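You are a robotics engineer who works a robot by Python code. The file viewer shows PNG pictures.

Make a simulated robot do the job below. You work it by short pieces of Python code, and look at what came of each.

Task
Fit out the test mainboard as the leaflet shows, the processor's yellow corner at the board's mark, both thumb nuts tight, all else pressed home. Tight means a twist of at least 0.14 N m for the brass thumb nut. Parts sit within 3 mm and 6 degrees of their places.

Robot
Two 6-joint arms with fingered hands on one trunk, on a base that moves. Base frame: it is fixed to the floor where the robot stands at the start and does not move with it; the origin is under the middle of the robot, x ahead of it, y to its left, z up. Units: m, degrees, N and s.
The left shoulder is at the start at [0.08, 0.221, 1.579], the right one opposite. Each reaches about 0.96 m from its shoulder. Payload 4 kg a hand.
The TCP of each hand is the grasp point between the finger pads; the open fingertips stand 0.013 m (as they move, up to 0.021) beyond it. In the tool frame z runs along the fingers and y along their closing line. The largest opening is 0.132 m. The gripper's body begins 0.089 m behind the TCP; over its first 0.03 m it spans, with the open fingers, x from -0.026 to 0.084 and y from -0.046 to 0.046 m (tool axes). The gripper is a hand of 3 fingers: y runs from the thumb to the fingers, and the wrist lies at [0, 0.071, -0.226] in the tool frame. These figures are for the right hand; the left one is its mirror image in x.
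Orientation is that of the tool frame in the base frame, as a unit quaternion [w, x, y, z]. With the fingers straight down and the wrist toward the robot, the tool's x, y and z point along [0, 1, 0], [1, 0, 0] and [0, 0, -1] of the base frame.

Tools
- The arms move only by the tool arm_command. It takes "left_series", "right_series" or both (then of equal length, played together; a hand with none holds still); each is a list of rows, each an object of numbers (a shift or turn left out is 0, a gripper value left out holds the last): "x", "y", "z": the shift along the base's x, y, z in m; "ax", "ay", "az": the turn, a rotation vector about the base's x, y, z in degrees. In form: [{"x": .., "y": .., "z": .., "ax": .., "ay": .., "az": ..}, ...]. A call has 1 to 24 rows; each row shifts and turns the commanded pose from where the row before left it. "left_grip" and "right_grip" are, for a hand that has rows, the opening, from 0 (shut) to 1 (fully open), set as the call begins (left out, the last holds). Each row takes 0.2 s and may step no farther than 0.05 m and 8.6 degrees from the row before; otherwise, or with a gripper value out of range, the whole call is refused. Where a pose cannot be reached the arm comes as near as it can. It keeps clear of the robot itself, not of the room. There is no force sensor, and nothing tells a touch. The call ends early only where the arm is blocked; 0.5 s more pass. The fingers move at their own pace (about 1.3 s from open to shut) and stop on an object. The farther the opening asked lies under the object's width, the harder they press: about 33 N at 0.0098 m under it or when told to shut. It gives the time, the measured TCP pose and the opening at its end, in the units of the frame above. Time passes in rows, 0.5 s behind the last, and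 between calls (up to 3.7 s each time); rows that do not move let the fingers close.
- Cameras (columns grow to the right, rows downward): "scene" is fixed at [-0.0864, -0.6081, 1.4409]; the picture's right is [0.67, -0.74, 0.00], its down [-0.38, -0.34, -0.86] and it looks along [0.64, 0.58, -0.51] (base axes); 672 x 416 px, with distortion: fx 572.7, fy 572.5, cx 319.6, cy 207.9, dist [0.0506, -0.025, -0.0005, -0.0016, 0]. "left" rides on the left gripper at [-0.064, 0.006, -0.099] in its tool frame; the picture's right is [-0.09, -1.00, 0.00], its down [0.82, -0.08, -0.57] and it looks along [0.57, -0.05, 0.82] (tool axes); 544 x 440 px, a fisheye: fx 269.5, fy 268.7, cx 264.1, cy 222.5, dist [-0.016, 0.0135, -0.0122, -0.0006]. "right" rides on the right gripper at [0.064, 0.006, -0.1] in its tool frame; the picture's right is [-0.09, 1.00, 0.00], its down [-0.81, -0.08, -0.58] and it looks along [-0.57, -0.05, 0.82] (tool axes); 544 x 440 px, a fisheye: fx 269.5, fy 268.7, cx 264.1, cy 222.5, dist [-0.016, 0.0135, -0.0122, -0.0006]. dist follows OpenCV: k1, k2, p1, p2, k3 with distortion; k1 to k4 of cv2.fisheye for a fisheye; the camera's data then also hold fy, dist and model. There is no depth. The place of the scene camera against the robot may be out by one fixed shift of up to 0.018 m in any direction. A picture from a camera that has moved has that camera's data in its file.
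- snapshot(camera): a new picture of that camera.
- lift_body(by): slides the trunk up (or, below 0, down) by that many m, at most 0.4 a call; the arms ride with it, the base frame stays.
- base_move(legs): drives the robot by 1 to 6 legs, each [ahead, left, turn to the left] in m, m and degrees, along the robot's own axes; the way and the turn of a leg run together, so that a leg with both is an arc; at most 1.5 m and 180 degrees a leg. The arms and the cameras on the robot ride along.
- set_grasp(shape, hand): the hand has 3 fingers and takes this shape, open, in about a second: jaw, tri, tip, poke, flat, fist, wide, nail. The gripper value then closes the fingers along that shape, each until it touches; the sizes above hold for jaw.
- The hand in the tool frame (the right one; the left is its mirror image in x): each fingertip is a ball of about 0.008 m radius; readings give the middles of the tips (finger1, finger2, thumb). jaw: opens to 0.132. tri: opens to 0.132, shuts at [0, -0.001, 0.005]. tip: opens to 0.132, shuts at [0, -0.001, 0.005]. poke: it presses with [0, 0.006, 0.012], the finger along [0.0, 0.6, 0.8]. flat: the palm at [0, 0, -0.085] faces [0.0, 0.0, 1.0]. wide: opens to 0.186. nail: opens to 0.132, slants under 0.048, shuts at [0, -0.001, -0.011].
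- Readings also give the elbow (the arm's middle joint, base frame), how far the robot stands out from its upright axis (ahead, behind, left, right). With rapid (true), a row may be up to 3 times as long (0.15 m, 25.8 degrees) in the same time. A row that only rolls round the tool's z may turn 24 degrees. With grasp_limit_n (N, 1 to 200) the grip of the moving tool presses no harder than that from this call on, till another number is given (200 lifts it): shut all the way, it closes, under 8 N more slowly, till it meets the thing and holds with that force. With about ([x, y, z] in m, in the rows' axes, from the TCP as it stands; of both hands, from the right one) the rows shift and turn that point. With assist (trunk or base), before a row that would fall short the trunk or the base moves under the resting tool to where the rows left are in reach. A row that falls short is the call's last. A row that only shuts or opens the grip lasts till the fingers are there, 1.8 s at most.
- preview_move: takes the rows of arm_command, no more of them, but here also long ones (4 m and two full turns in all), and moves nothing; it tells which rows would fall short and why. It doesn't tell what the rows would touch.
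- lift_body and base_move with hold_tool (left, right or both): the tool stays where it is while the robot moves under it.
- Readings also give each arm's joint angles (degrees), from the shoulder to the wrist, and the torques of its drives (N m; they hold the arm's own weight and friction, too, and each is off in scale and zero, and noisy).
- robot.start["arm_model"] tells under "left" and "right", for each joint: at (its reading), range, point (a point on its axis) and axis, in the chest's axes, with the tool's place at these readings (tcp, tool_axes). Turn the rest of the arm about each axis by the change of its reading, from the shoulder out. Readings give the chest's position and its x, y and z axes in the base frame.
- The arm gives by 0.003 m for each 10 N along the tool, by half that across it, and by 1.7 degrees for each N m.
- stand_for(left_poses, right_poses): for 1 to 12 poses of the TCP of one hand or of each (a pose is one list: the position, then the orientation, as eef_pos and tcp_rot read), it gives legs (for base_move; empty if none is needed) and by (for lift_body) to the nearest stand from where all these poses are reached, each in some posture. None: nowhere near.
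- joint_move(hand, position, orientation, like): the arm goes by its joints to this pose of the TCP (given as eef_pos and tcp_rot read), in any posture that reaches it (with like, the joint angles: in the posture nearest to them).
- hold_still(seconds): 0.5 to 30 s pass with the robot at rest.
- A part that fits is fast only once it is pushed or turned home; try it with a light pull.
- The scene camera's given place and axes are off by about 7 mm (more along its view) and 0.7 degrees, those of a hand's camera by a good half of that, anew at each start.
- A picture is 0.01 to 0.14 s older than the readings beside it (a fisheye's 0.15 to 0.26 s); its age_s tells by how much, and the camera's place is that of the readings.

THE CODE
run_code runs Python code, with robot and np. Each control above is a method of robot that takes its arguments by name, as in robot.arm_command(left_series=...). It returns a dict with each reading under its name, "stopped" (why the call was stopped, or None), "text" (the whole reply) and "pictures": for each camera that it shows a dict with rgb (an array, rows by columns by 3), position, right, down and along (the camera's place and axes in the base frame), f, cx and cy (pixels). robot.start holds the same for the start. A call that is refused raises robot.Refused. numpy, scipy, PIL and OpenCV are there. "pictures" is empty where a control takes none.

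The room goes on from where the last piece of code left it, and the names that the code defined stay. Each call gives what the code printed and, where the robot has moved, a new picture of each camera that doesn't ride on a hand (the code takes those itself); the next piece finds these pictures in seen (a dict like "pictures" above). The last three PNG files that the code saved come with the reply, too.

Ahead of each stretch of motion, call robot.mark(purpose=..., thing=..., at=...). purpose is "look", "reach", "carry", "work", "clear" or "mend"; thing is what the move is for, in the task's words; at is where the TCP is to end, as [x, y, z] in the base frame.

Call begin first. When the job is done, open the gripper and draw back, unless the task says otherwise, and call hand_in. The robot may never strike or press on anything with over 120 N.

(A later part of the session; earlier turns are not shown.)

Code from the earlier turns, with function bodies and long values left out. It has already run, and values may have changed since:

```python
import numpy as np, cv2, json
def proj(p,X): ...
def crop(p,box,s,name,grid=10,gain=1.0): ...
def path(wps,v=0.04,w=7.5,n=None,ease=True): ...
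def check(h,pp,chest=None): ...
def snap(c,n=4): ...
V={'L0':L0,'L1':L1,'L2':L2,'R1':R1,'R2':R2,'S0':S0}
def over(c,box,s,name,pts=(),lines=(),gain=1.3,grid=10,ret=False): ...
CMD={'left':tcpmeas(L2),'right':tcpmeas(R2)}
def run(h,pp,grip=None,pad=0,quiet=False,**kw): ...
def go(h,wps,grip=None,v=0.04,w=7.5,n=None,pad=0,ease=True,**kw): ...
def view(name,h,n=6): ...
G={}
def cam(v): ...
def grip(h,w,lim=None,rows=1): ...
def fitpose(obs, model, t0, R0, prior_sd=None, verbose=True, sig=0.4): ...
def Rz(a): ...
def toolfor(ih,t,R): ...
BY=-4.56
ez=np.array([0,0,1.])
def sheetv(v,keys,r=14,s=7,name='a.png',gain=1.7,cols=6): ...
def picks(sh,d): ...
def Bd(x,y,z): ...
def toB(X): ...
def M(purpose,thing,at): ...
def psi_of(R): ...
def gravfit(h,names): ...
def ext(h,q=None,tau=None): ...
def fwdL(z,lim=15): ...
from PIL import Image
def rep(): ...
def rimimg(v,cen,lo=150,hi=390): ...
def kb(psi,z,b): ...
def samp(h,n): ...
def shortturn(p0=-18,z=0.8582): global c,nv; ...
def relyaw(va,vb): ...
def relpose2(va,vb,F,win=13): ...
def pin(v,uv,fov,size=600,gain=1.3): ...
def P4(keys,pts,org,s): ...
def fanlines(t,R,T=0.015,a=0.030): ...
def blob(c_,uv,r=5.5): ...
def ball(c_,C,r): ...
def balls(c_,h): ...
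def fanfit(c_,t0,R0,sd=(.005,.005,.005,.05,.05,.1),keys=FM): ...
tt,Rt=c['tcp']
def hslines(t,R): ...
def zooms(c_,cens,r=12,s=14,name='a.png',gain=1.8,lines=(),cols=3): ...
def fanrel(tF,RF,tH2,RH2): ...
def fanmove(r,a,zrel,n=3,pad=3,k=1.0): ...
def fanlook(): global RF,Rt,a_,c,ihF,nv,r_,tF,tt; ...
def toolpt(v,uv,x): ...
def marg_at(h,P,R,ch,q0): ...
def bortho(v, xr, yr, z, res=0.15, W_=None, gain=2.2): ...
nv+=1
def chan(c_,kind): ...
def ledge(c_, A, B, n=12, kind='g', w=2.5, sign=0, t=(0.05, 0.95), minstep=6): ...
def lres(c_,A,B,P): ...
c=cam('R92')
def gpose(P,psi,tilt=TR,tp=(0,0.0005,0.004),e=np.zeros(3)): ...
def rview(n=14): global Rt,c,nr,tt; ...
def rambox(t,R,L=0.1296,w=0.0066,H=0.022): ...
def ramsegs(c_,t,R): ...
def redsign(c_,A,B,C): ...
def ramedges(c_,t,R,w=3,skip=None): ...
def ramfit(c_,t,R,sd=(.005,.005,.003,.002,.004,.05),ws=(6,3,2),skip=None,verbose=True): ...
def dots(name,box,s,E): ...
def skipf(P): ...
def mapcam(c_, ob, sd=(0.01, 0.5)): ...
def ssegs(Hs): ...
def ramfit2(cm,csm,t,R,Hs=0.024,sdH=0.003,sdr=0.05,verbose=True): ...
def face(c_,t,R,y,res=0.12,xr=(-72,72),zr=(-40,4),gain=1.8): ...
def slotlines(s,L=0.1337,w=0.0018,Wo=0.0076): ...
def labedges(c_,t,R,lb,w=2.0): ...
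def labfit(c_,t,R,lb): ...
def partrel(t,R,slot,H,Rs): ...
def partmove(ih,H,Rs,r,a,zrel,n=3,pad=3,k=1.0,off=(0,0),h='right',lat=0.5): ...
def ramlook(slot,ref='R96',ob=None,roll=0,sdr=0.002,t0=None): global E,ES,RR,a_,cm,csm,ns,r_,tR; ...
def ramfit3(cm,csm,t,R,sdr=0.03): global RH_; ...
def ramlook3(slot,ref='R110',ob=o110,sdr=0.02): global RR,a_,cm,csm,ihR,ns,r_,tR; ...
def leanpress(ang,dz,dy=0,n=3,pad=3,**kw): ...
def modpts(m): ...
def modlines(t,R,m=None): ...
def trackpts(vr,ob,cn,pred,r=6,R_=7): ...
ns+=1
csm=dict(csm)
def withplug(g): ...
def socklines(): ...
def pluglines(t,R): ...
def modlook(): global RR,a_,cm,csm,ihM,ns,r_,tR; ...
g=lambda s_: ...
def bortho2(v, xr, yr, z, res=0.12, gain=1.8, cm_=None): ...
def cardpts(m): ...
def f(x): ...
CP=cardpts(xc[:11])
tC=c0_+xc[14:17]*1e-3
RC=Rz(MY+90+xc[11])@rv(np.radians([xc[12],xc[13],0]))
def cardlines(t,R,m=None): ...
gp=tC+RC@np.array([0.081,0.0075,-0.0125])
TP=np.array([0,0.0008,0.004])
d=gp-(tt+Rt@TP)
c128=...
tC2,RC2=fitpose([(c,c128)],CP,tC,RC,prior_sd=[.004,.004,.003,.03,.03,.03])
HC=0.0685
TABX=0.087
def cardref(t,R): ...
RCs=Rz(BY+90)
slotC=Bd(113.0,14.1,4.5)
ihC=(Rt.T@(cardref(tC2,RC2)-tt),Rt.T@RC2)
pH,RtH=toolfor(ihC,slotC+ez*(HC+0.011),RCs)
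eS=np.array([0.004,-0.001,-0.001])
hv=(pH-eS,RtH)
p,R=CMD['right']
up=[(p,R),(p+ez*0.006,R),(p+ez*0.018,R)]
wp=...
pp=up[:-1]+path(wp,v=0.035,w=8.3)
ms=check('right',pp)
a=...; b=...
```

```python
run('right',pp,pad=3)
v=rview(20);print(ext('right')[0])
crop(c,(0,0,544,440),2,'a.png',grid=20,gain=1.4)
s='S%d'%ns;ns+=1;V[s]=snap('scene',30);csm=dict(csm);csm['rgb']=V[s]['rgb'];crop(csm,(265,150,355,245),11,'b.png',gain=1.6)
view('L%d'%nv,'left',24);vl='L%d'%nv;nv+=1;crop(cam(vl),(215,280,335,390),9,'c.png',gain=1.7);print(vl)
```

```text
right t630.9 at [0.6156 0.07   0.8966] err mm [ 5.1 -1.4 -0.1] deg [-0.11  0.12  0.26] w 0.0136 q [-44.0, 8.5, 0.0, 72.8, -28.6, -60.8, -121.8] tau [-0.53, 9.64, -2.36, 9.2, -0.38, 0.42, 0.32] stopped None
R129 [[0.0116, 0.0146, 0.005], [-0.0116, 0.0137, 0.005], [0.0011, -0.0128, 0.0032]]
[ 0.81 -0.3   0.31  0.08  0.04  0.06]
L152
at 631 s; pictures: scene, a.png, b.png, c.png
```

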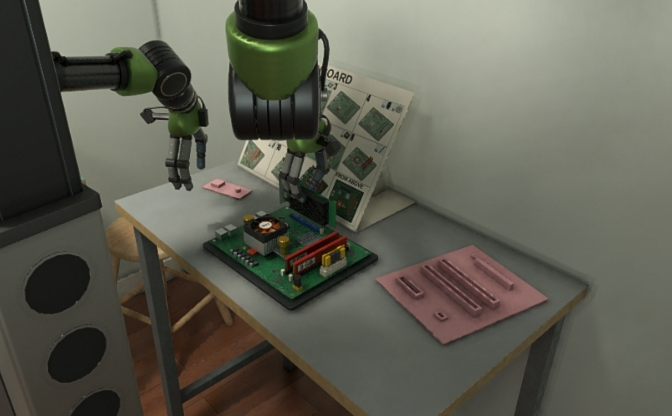

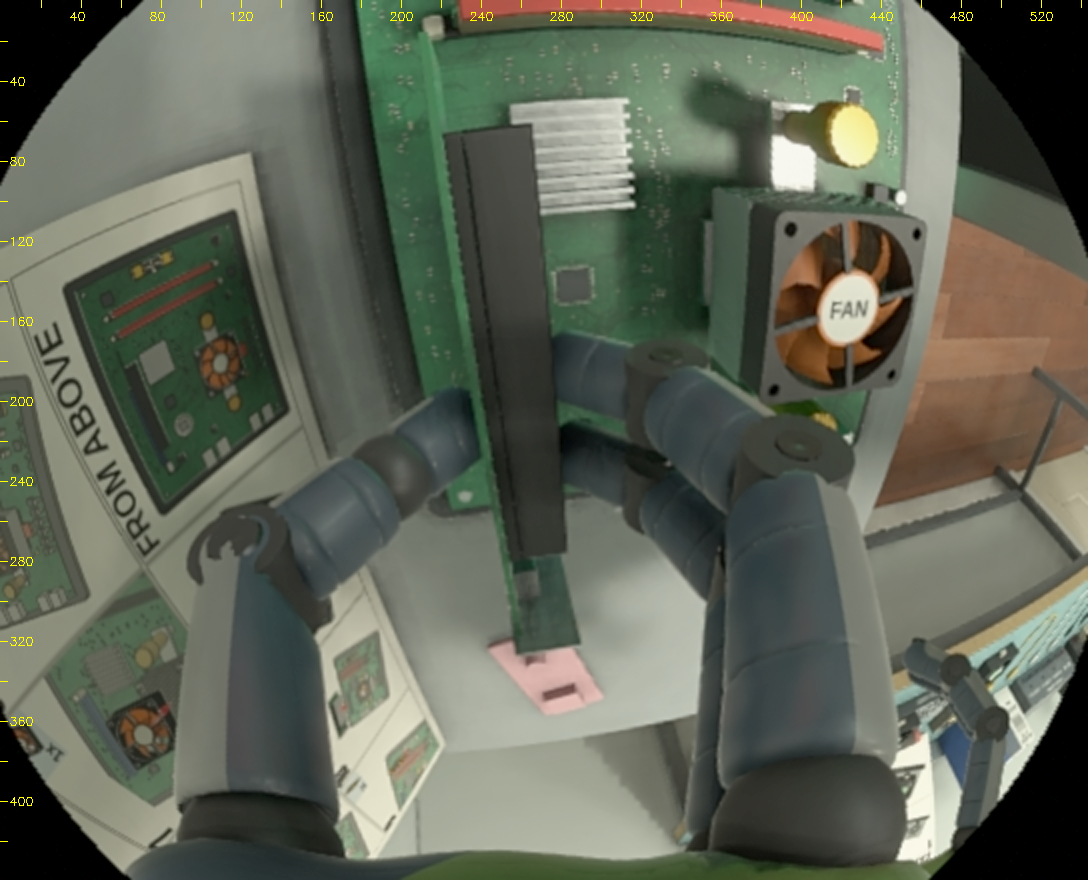

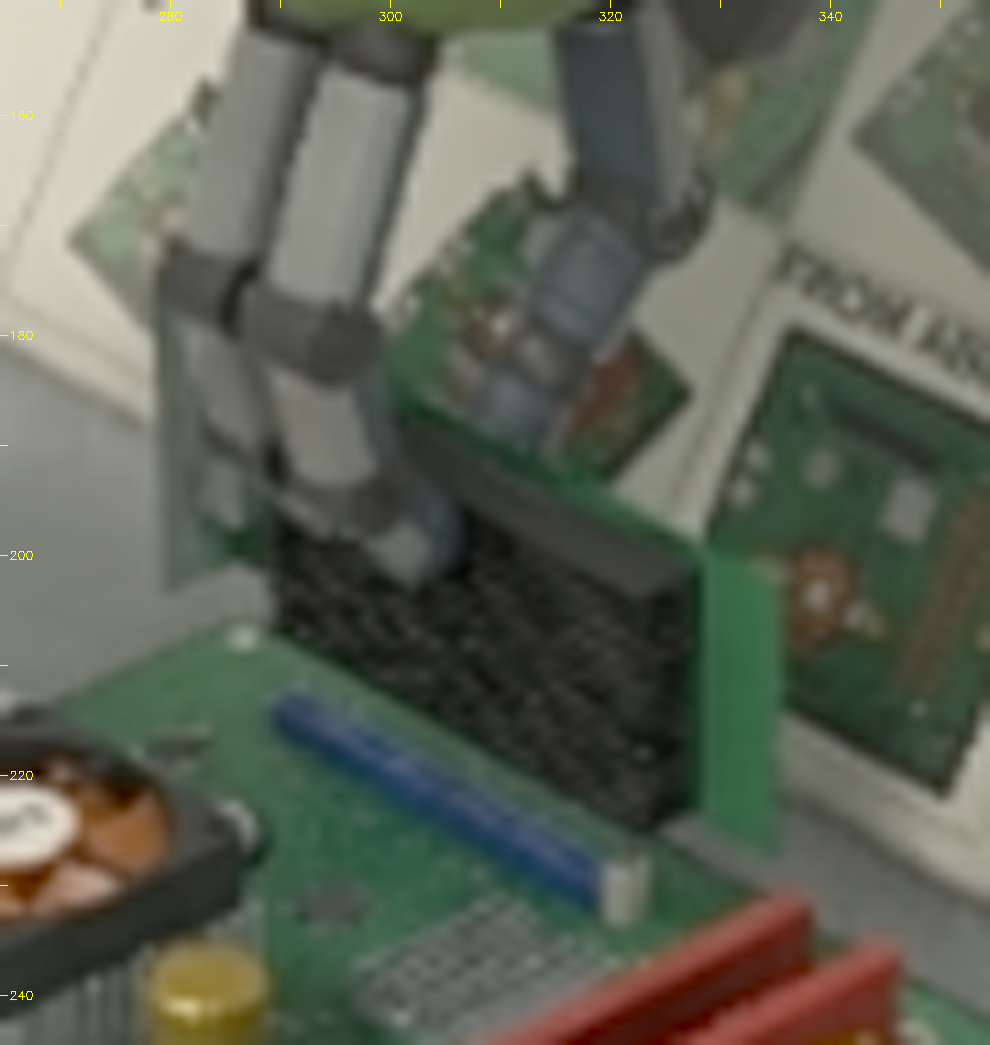

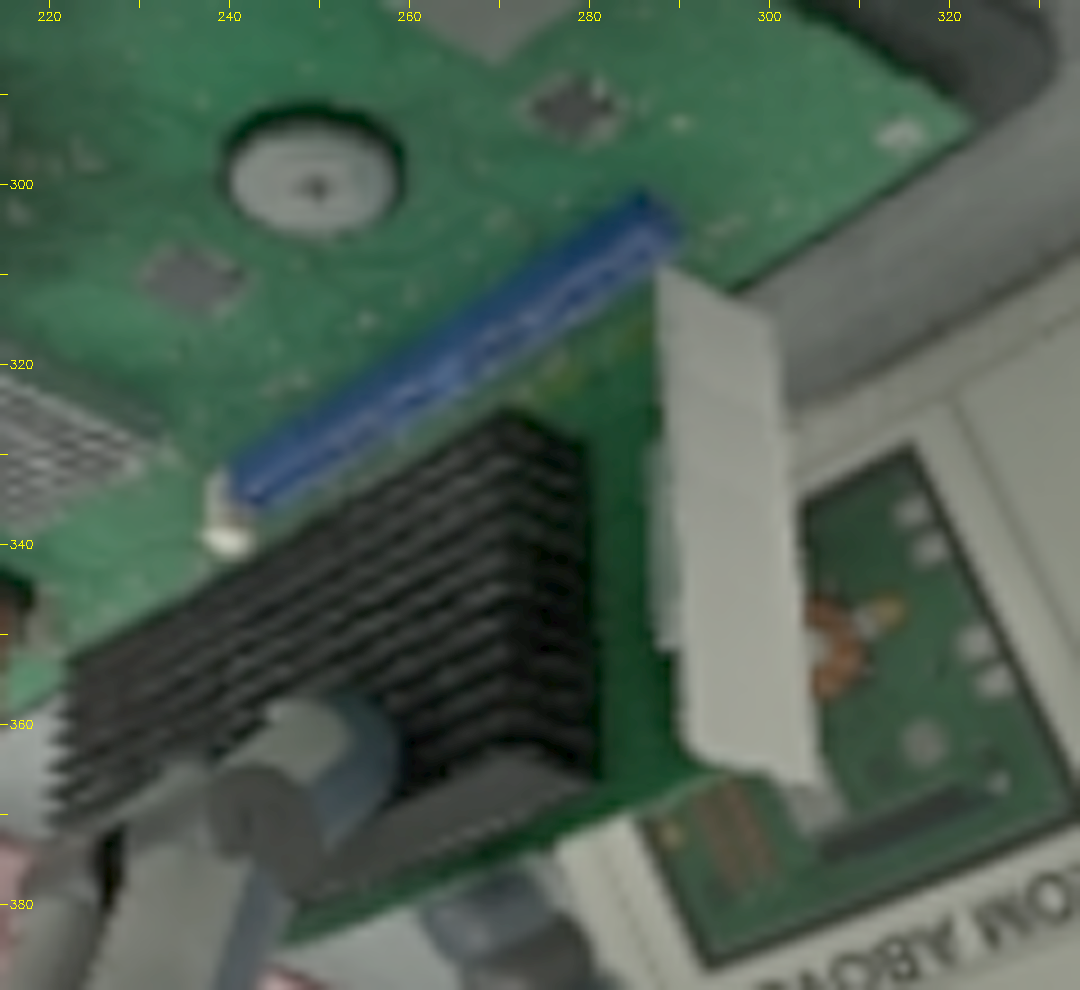

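```python
import re
tP=tt+Rt@ihC[0];RP=Rt@ihC[1];t0=tP-RP@np.array([TABX,0,0])
over(c,(0,0,544,440),2,'a.png',gain=1.5,lines=cardlines(t0,RP),grid=20)
over(csm,(255,140,365,255),9,'b.png',gain=1.6,lines=cardlines(t0,RP))
over(cam('L152'),(200,270,345,400),8,'c.png',gain=1.7,lines=cardlines(t0,RP))
print(sorted(k for k in G if not k.startswith('dv_')))
```

```text
['bFR', 'bNL', 'bNR', 'buz', 'cA', 'cB', 'cC', 'cD', 'cE', 'cF', 'cell', 'coin', 'collar', 'cpuFL', 'cpuFR', 'cpuNR', 'cpuY', 'fBL', 'fBR', 'fTL', 'fTR', 'fan', 'gFL', 'gFR', 'gNL', 'gNR', 'he_left', 'he_right', 'he_scene', 'hsL', 'hsR', 'keyP', 'lidFL', 'lidFR', 'lidNL', 'lidNR', 'mFL', 'mFR', 'mNL', 'mNR', 'noodo', 'nutA', 'nutB', 'odo', 'off_left', 'off_right', 'off_scene', 'pedFL', 'pedNL', 'plus', 'post', 'pp', 'r1f', 'r1n', 'r2f', 'r2n', 'sFL', 'sFR', 'sNL', 'sNR', 'skFL', 'skFR', 'skNL', 'skNR', 'sock', 'studL', 'studR', 't1', 't10', 't2', 't3', 't4', 't5', 't6', 't7', 't8', 't9', 'tNL', 'tabL', 'tabR', 'wFL', 'wFR', 'wNL', 'wNR', 'yel']
at 631 s; pictures: a.png, b.png, c.png
```

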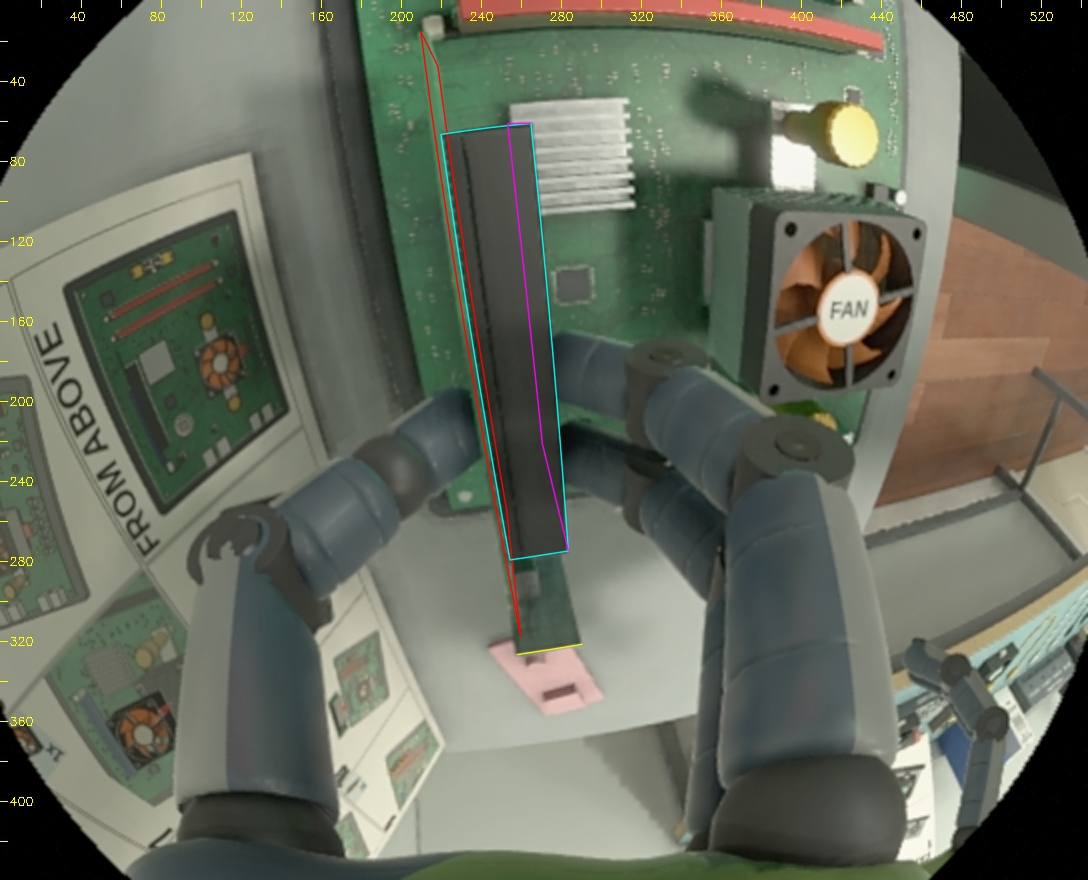

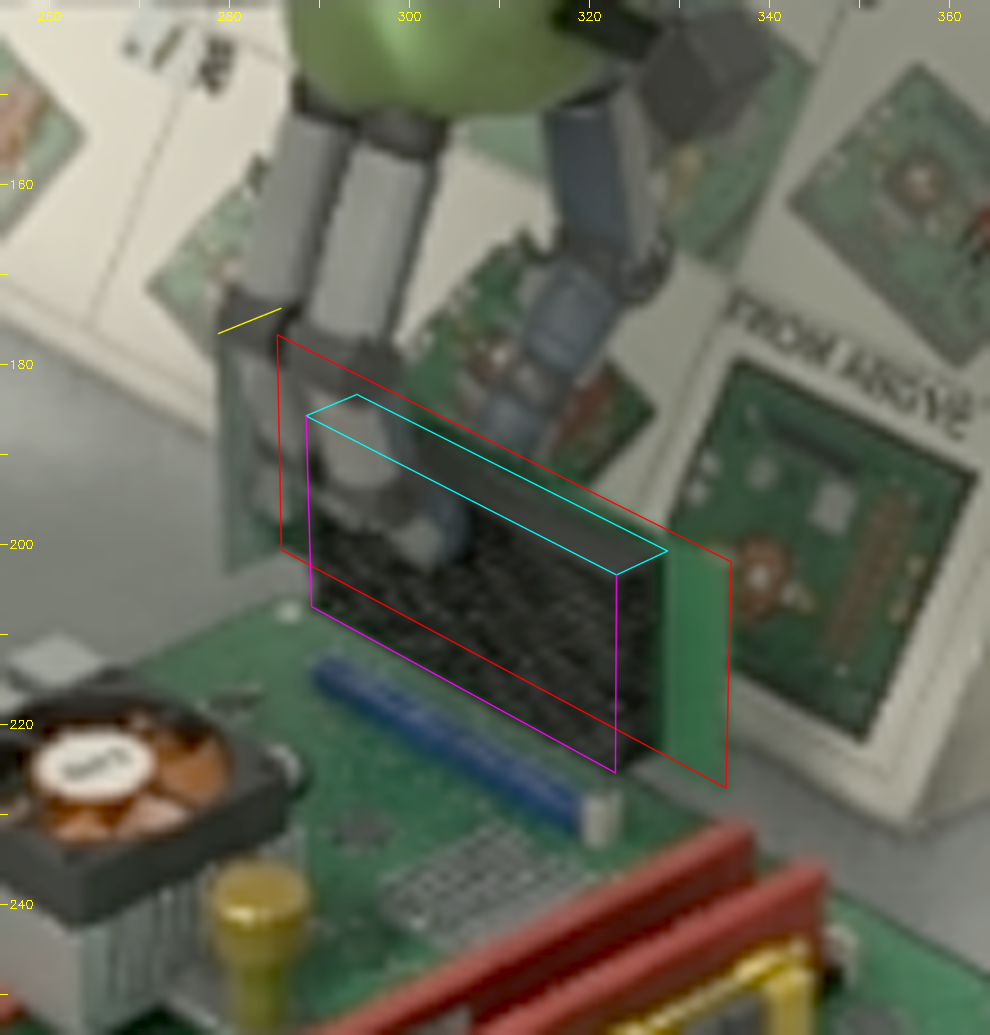

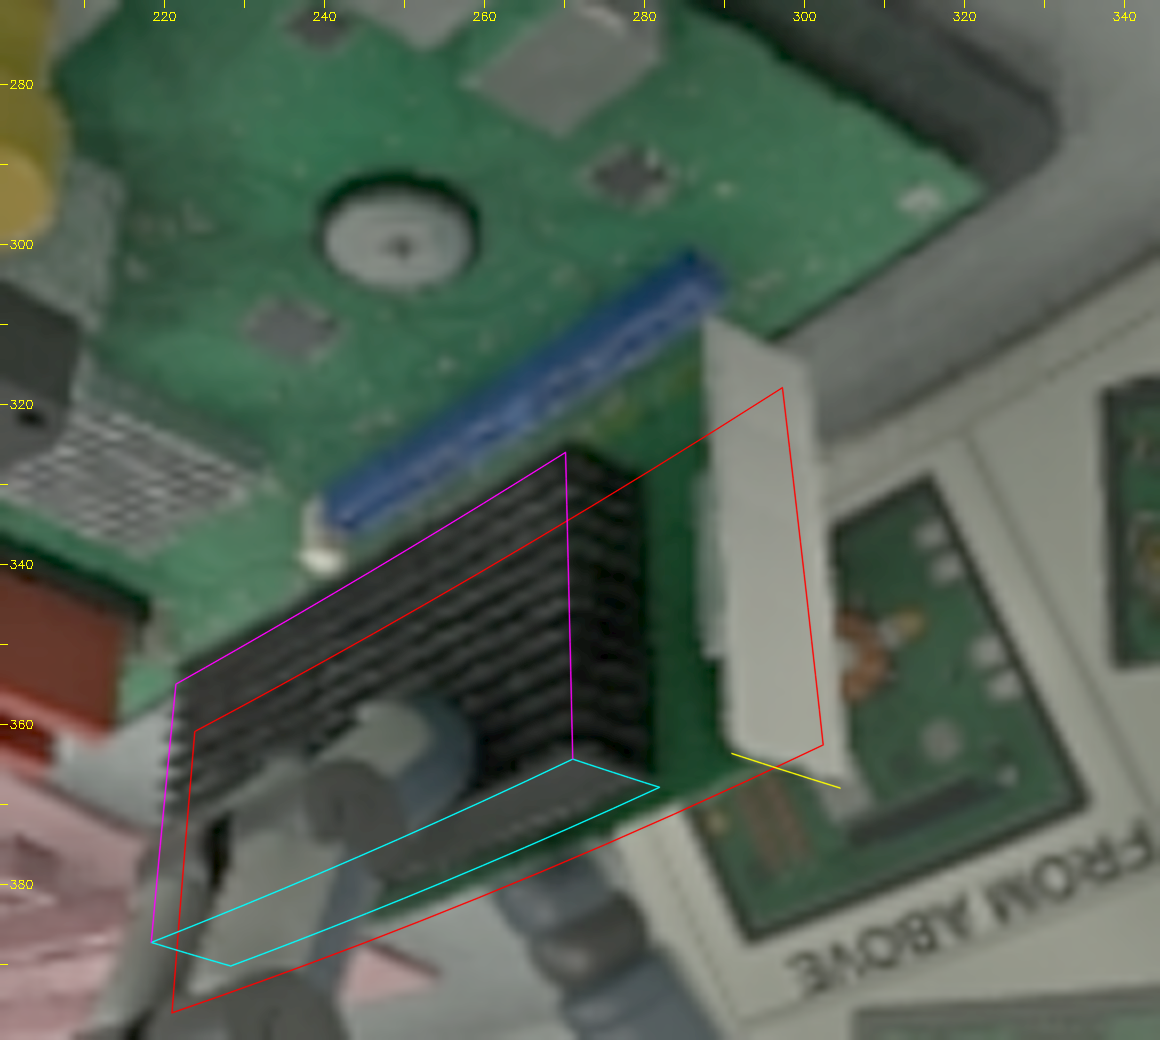

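```python
shR=sheetv('R129',['r2f','cE','cF','cD','cC','sFL','sFR','pp','nutA','nutB','hsR','hsL','post','r2n','cB','cA','t1','t2','t3','t4','t5','t6','t7','t8','t9','t10'],name='a.png')
shL=sheetv('L152',['cD','cE','cF','cC','sFL','sNL','pp','coin','plus','cell','r2f','r1f','tNL','buz','nutA','nutB','t1','t2','t3','t4','t5','t6','t7','t8','t9','t10'],name='b.png')
print({k:toB(G[k])[0].round(1).tolist() for k in ['r2f','cE','cF','cD','cC','sFL','sFR','pp','nutA','nutB','hsR','hsL','post','r2n','cB','cA','t1','t2','t3','t4','t5','t6','t7','t8','t9','t10','coin','plus','cell']})
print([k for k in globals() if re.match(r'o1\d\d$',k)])
```

```text
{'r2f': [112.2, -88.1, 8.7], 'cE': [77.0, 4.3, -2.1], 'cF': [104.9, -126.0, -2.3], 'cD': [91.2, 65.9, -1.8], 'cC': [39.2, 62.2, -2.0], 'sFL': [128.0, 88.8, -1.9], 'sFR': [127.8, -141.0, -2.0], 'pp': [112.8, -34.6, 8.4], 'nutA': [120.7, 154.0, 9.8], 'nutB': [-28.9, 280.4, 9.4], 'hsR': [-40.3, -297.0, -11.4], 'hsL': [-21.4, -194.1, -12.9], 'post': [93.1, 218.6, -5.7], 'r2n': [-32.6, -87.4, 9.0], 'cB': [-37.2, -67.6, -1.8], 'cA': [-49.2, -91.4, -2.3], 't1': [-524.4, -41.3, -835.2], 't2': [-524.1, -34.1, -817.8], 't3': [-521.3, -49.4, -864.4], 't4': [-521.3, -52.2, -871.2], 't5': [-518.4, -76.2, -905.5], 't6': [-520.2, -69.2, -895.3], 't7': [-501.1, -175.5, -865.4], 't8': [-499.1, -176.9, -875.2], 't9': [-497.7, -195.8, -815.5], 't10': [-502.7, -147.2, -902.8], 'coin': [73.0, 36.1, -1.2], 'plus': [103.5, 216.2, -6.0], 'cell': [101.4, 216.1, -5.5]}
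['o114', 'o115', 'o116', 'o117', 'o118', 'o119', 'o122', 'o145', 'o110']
at 631 s; pictures: a.png, b.png
```

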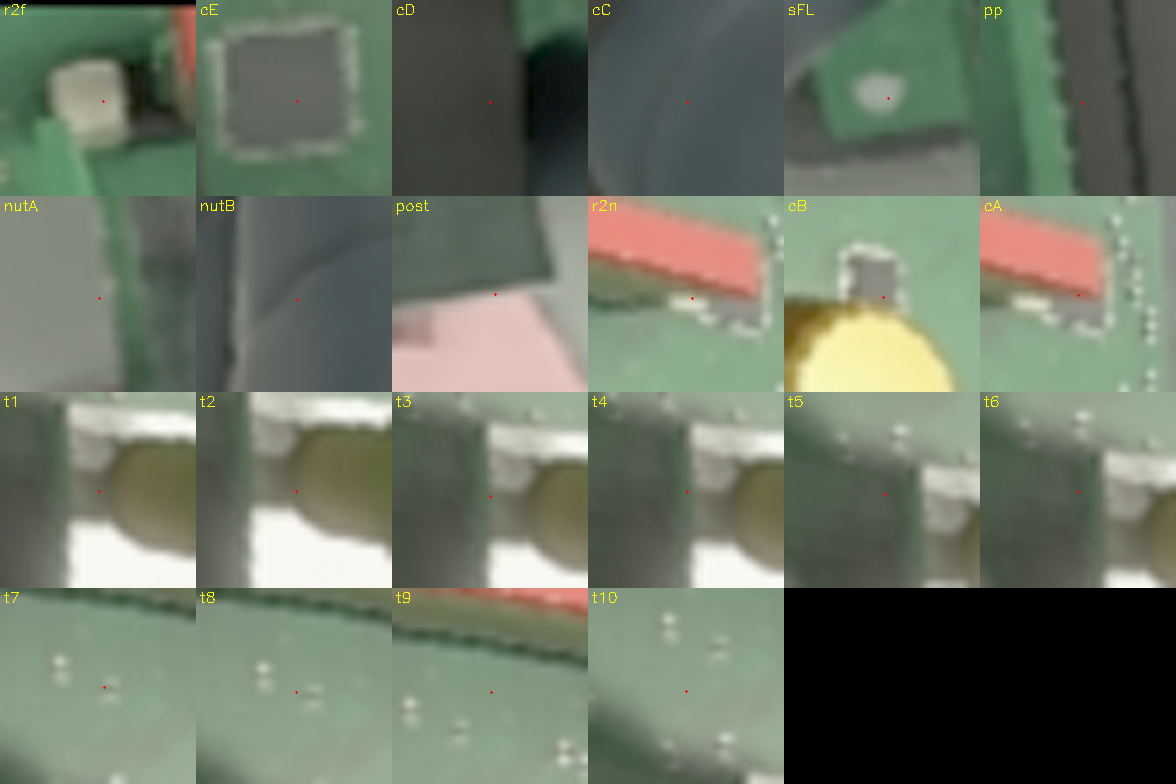

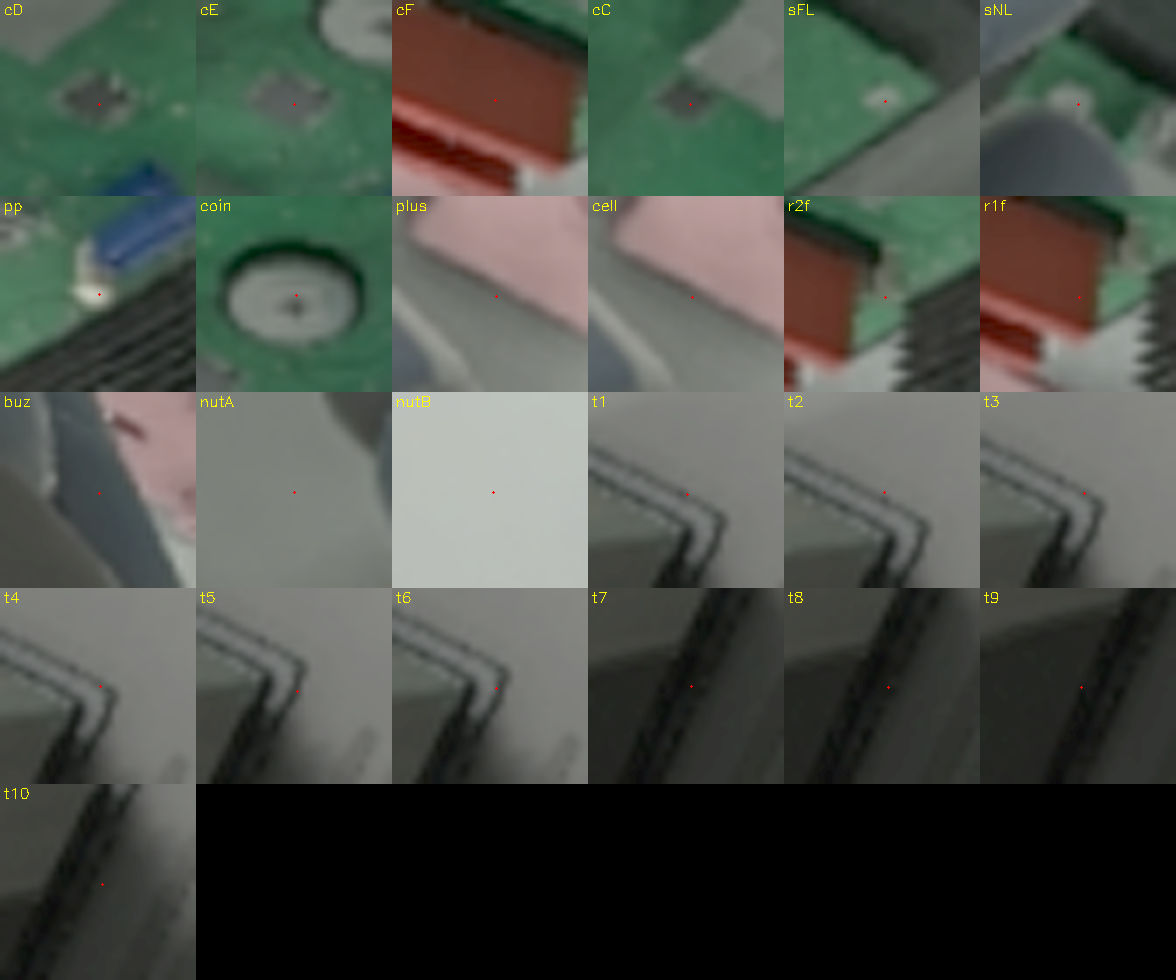

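```python
o129=picks(shR,dict(r2f=(86,95),cE=(286,90),sFL=(878,93),cB=(872,279)))
o152=picks(shL,dict(cD=(96,98),cE=(292,99),cC=(686,100),sFL=(882,98),pp=(94,293),sNL=(1071,99)))
cR=mapcam(cam('R129'),o129);cL=mapcam(cam('L152'),o152);print(cR['res'],cL['res'])
print((cR['position']-cam('R129')['position'])*1e3,(cL['position']-cam('L152')['position'])*1e3,(cR['tcp'][0]-tt)*1e3)
a=over(c,(200,8,280,78),7,'a.png',gain=1.9);b=over(c,(235,262,305,332),7,'a.png',gain=1.9);Image.fromarray(np.hstack([a,b])).save('a.png')
crop(cL,(255,295,315,380),12,'b.png',gain=2.0,grid=5)
crop(cL,(210,320,270,395),12,'c.png',gain=2.2,grid=5)
```

```text
{'r2f': [-0.1, -0.2], 'cE': [-0.1, -0.0], 'sFL': [0.4, -0.1], 'cB': [-0.0, 0.4]} {'cD': [-0.1, 0.3], 'cE': [-0.2, 0.2], 'cC': [-0.0, -0.0], 'sFL': [0.0, -0.1], 'pp': [0.2, -0.2], 'sNL': [0.1, -0.1]}
[-1.13301218  1.62719527  0.36825224] [ 1.08317054 -0.40528266 -0.27041847] [-0.91429057  1.36441504  0.2064894 ]
at 631 s; pictures: a.png, b.png, c.png
```

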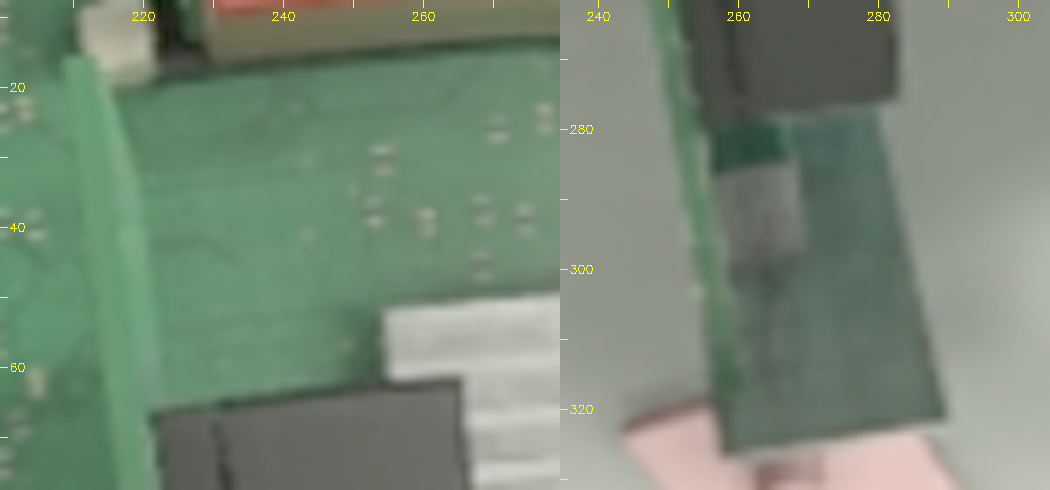

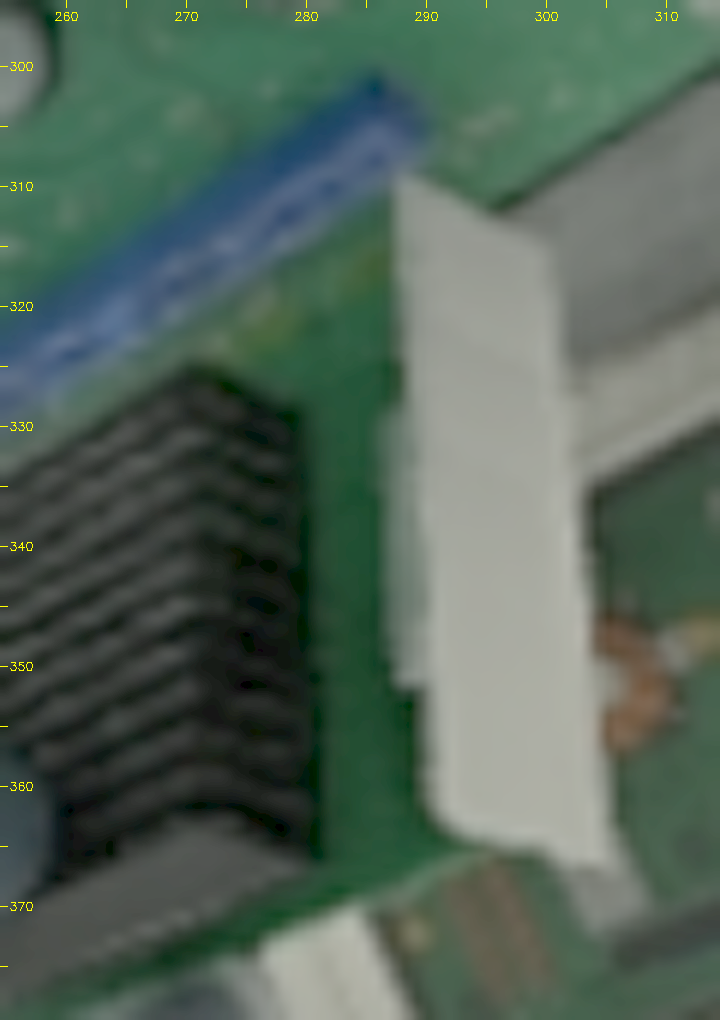

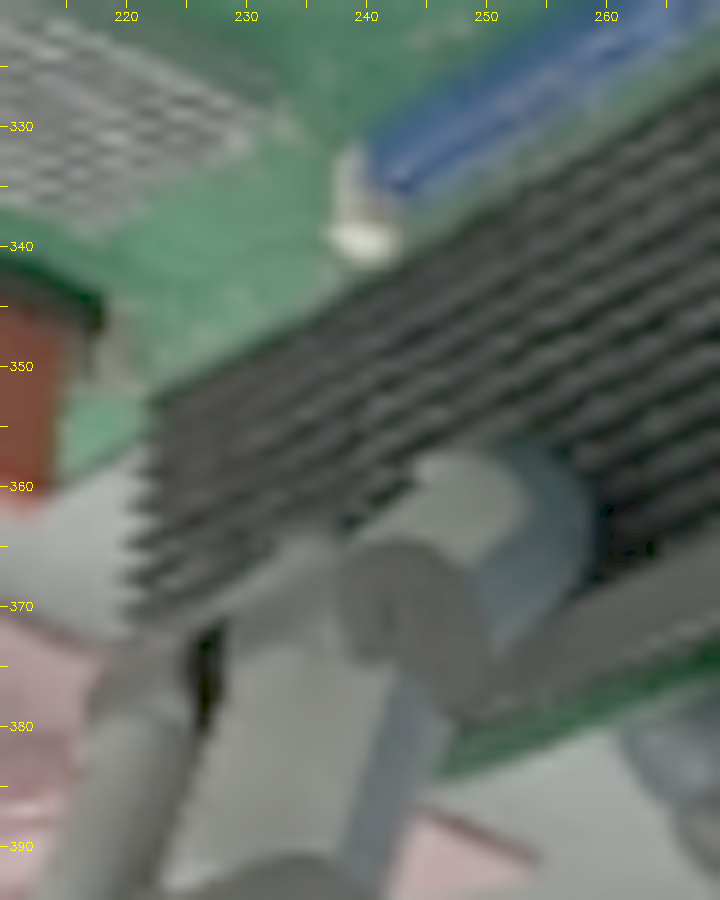

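```python
c129={**P4(['cRt','cRb','kRp','kRf'],[(80,57),(137,168),(153,413),(463,378)],(200,8),7),**P4(['kLp','kLf','cLt','bB','bF'],[(148,131),(339,100),(175,398),(163,457),(387,418)],(235,262),7)}
l152={**P4(['kLb','kLf','kLp'],[(198,362),(212,812),(322,862)],(255,295),12),**P4(['kRb'],[(148,402)],(210,320),12)}
crop(csm,(272,168,342,238),14,'a.png',gain=1.9,grid=5)
t1,R1=fitpose([(cR,c129),(cL,l152)],CP,t0,RP,prior_sd=[.004,.004,.003,.03,.03,.03])
partrel(cardref(t1,R1),R1,slotC,HC,RCs)
for cc,ob in((cR,c129),(cL,l152)): print({k:(proj(cc,(t1+R1@CP[k])[None])[0]-ob[k]).round(1).tolist() for k in ob})
Image.fromarray(np.vstack([face(cL,t1,R1,0.8,res=0.1,xr=(60,160),zr=(-85,-35),gain=2.0),face(cam('R106'),tC,RC,0.8,res=0.1,xr=(60,160),zr=(-85,-35),gain=2.0)])).save('b.png')
```

```text
t [ 0.6129 -0.009   0.9045] ypr [ 8.513e+01  3.000e-02 -1.200e-01] sd [0.14 0.12 0.71] [0.33 0.31 0.09] rms px 0.66
bottom rel slot mm [ 1.29  0.79 10.98] rot [-0.12  0.03 -0.31]
{'cRt': [0.5, 0.0], 'cRb': [-0.2, 1.9], 'kRp': [-0.3, 0.4], 'kRf': [0.1, 0.1], 'kLp': [-1.5, -0.7], 'kLf': [0.4, -0.8], 'cLt': [-0.1, -0.7], 'bB': [-0.3, 0.1], 'bF': [0.5, 0.5]}
{'kLb': [-0.7, 0.1], 'kLf': [-1.2, 1.1], 'kLp': [0.5, 0.6], 'kRb': [-1.0, 0.8]}
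at 631 s; pictures: a.png, b.png
```

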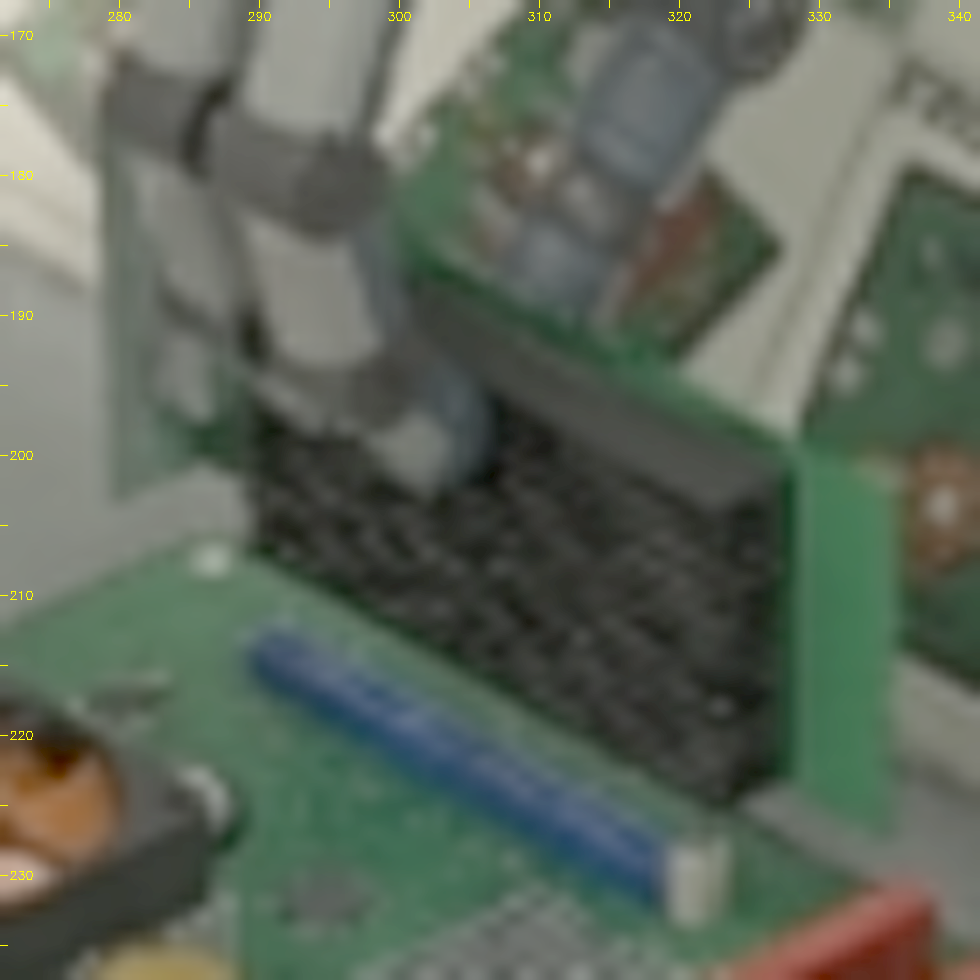

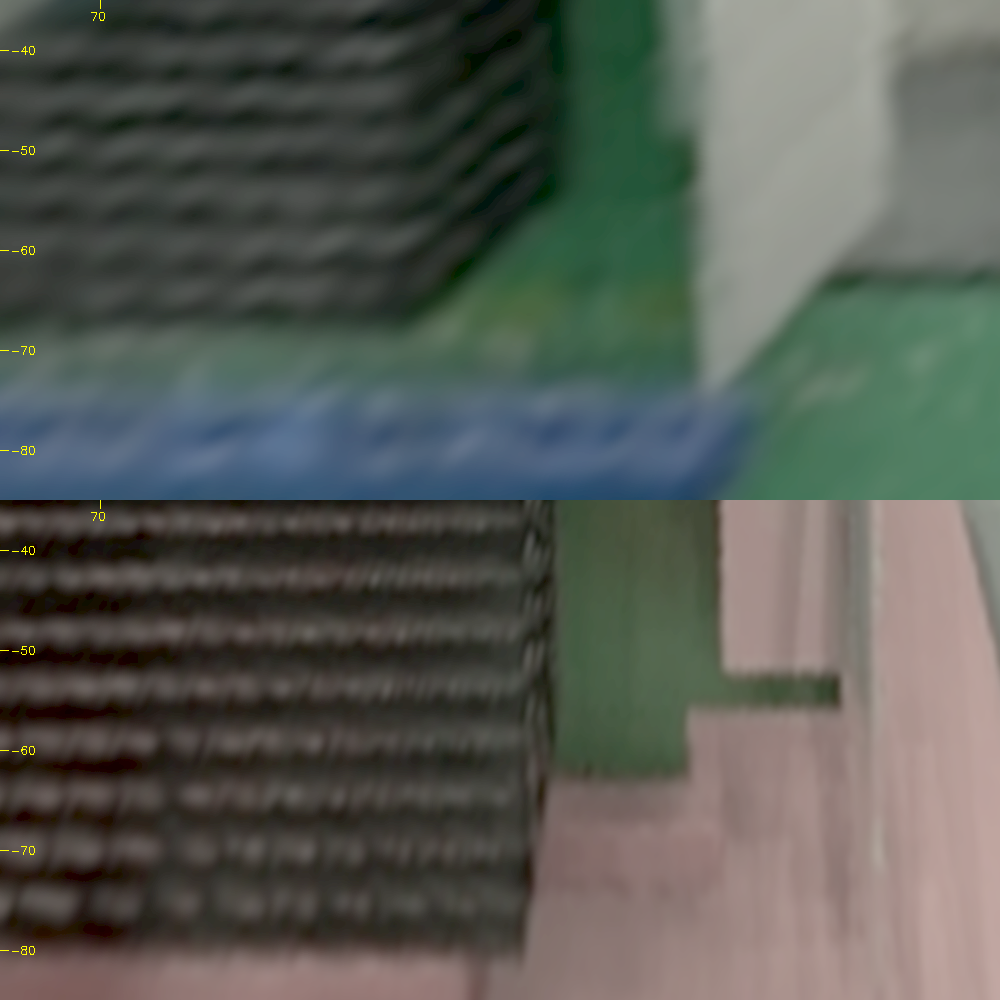

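```python
s89=P4(['cRt','cRb','kRp','kRf','kRb','kLb'],[(897,478),(893,838),(785,458),(715,505),(722,808),(252,548)],(272,168),14)
c129b={k:v for k,v in c129.items() if k not in('cRb','kLp')}
t1,R1=fitpose([(cR,c129b),(cL,l152),(csm,s89)],CP,t0,RP,prior_sd=[.004,.004,.003,.03,.03,.03])
partrel(cardref(t1,R1),R1,slotC,HC,RCs)
for cc,ob in((cR,c129),(cL,l152),(csm,s89)): print({k:(proj(cc,(t1+R1@CP[k])[None])[0]-ob[k]).round(1).tolist() for k in ob})
print('cam in card',R1.T@(cR['position']-t1)*1e3,R1.T@(cL['position']-t1)*1e3,R1.T@(csm['position']-t1)*1e3)
def top(c_,t,R,z,xr=(-8,152),yr=(-8,22),res=0.12,gain=1.8):
    xs=np.arange(*xr,res);ys=np.arange(*yr,res);X,Y=np.meshgrid(xs,ys);P=t+np.c_[X.ravel(),Y.ravel(),np.full(X.size,z)]*1e-3@R.T
    m=proj(c_,P).reshape(*X.shape,2).astype(np.float32);im=cv2.remap(c_['rgb'],m[...,0],m[...,1],cv2.INTER_LANCZOS4);im=np.ascontiguousarray((255*(im/255.)**(1/gain)).clip(0,255).astype(np.uint8))
    for y in(-0.8,0.8):
        v=int(round((y-yr[0])/res))
        for u in range(0,im.shape[1],60): cv2.line(im,(u,v),(u+10,v),(255,0,0),1)
    for x in range(0,150,10): u=int((x-xr[0])/res);cv2.line(im,(u,0),(u,8),(255,255,0),1);cv2.putText(im,str(x),(u-10,20),0,.38,(255,255,0),1)
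    return im
Image.fromarray(np.vstack([top(cR,t1,R1,0),top(cR,t1,R1,-55.3),bortho2('R105',(98,128),(-60,100),4.5)[:,:1334]])).save('a.png')
```

```text
t [ 0.6129 -0.009   0.9047] ypr [85.1   0.09 -1.5 ] sd [0.16 0.11 0.48] [0.23 0.44 0.09] rms px 0.53
bottom rel slot mm [ 1.19 -0.87 11.09] rot [-1.5   0.1  -0.34]
{'cRt': [0.6, -0.1], 'cRb': [-2.8, 2.1], 'kRp': [-0.6, 0.4], 'kRf': [-0.3, 0.1], 'kLp': [-1.7, -0.7], 'kLf': [0.0, -1.2], 'cLt': [-0.2, -0.6], 'bB': [-0.2, 0.2], 'bF': [0.5, -0.1]}
{'kLb': [0.1, 0.3], 'kLf': [-1.1, 0.9], 'kLp': [0.6, 0.7], 'kRb': [-0.2, 1.0]}
{'cRt': [-1.1, 0.3], 'cRb': [-0.7, -0.6], 'kRp': [-0.0, 0.5], 'kRf': [-0.7, -0.0], 'kRb': [-0.8, 0.0], 'kLb': [-0.6, -0.0]}
cam in card [17.11959418  1.54128092 90.04519198] [304.31767476 183.33739636 120.50918205] [-663.3925002   646.76465386  544.04494675]
at 631 s; pictures: a.png
```

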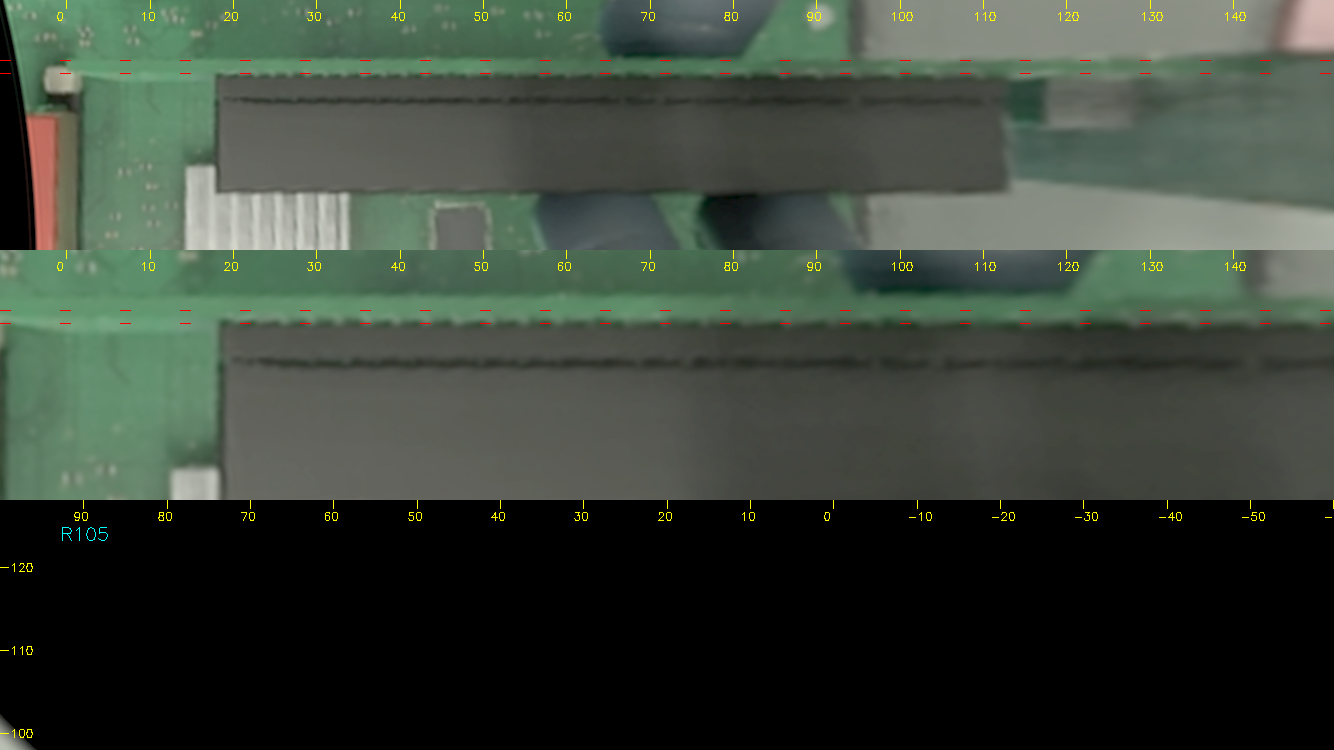

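```python
c129b={k:v for k,v in c129.items() if k not in('kLp',)}
t2,R2=fitpose([(cR,c129b),(cL,l152)],CP,t0,RP,prior_sd=[.004,.004,.003,.03,.03,.03])
def pcbl(t,R): return [[t+R@np.array(a)*1e-3 for a in l] for l in ([(40,0.8,0),(0,0.8,0),(0,-0.8,0),(40,-0.8,0)],[(0,0.8,0),(0,0.8,-55.3),(44,0.8,-55.3),(44,0.8,-68.5),(60,0.8,-68.5)])]
a=over(cR,(200,5,240,75),12,'a.png',gain=1.2,grid=5);a=np.clip((a.astype(float)-70)*2.2,0,255).astype(np.uint8)
b=over(cR,(200,5,240,75),12,'a.png',gain=1.2,grid=5,lines=pcbl(t2,R2))
d=over(cam('R128'),(200,5,240,75),12,'a.png',gain=1.5,grid=5)
Image.fromarray(np.hstack([a,b,d])).save('a.png')
```

```text
t [ 0.6129 -0.0091  0.9043] ypr [ 8.508e+01 -4.000e-02 -1.600e-01] sd [0.14 0.11 0.69] [0.31 0.31 0.09] rms px 0.62
at 631 s; pictures: a.png
```

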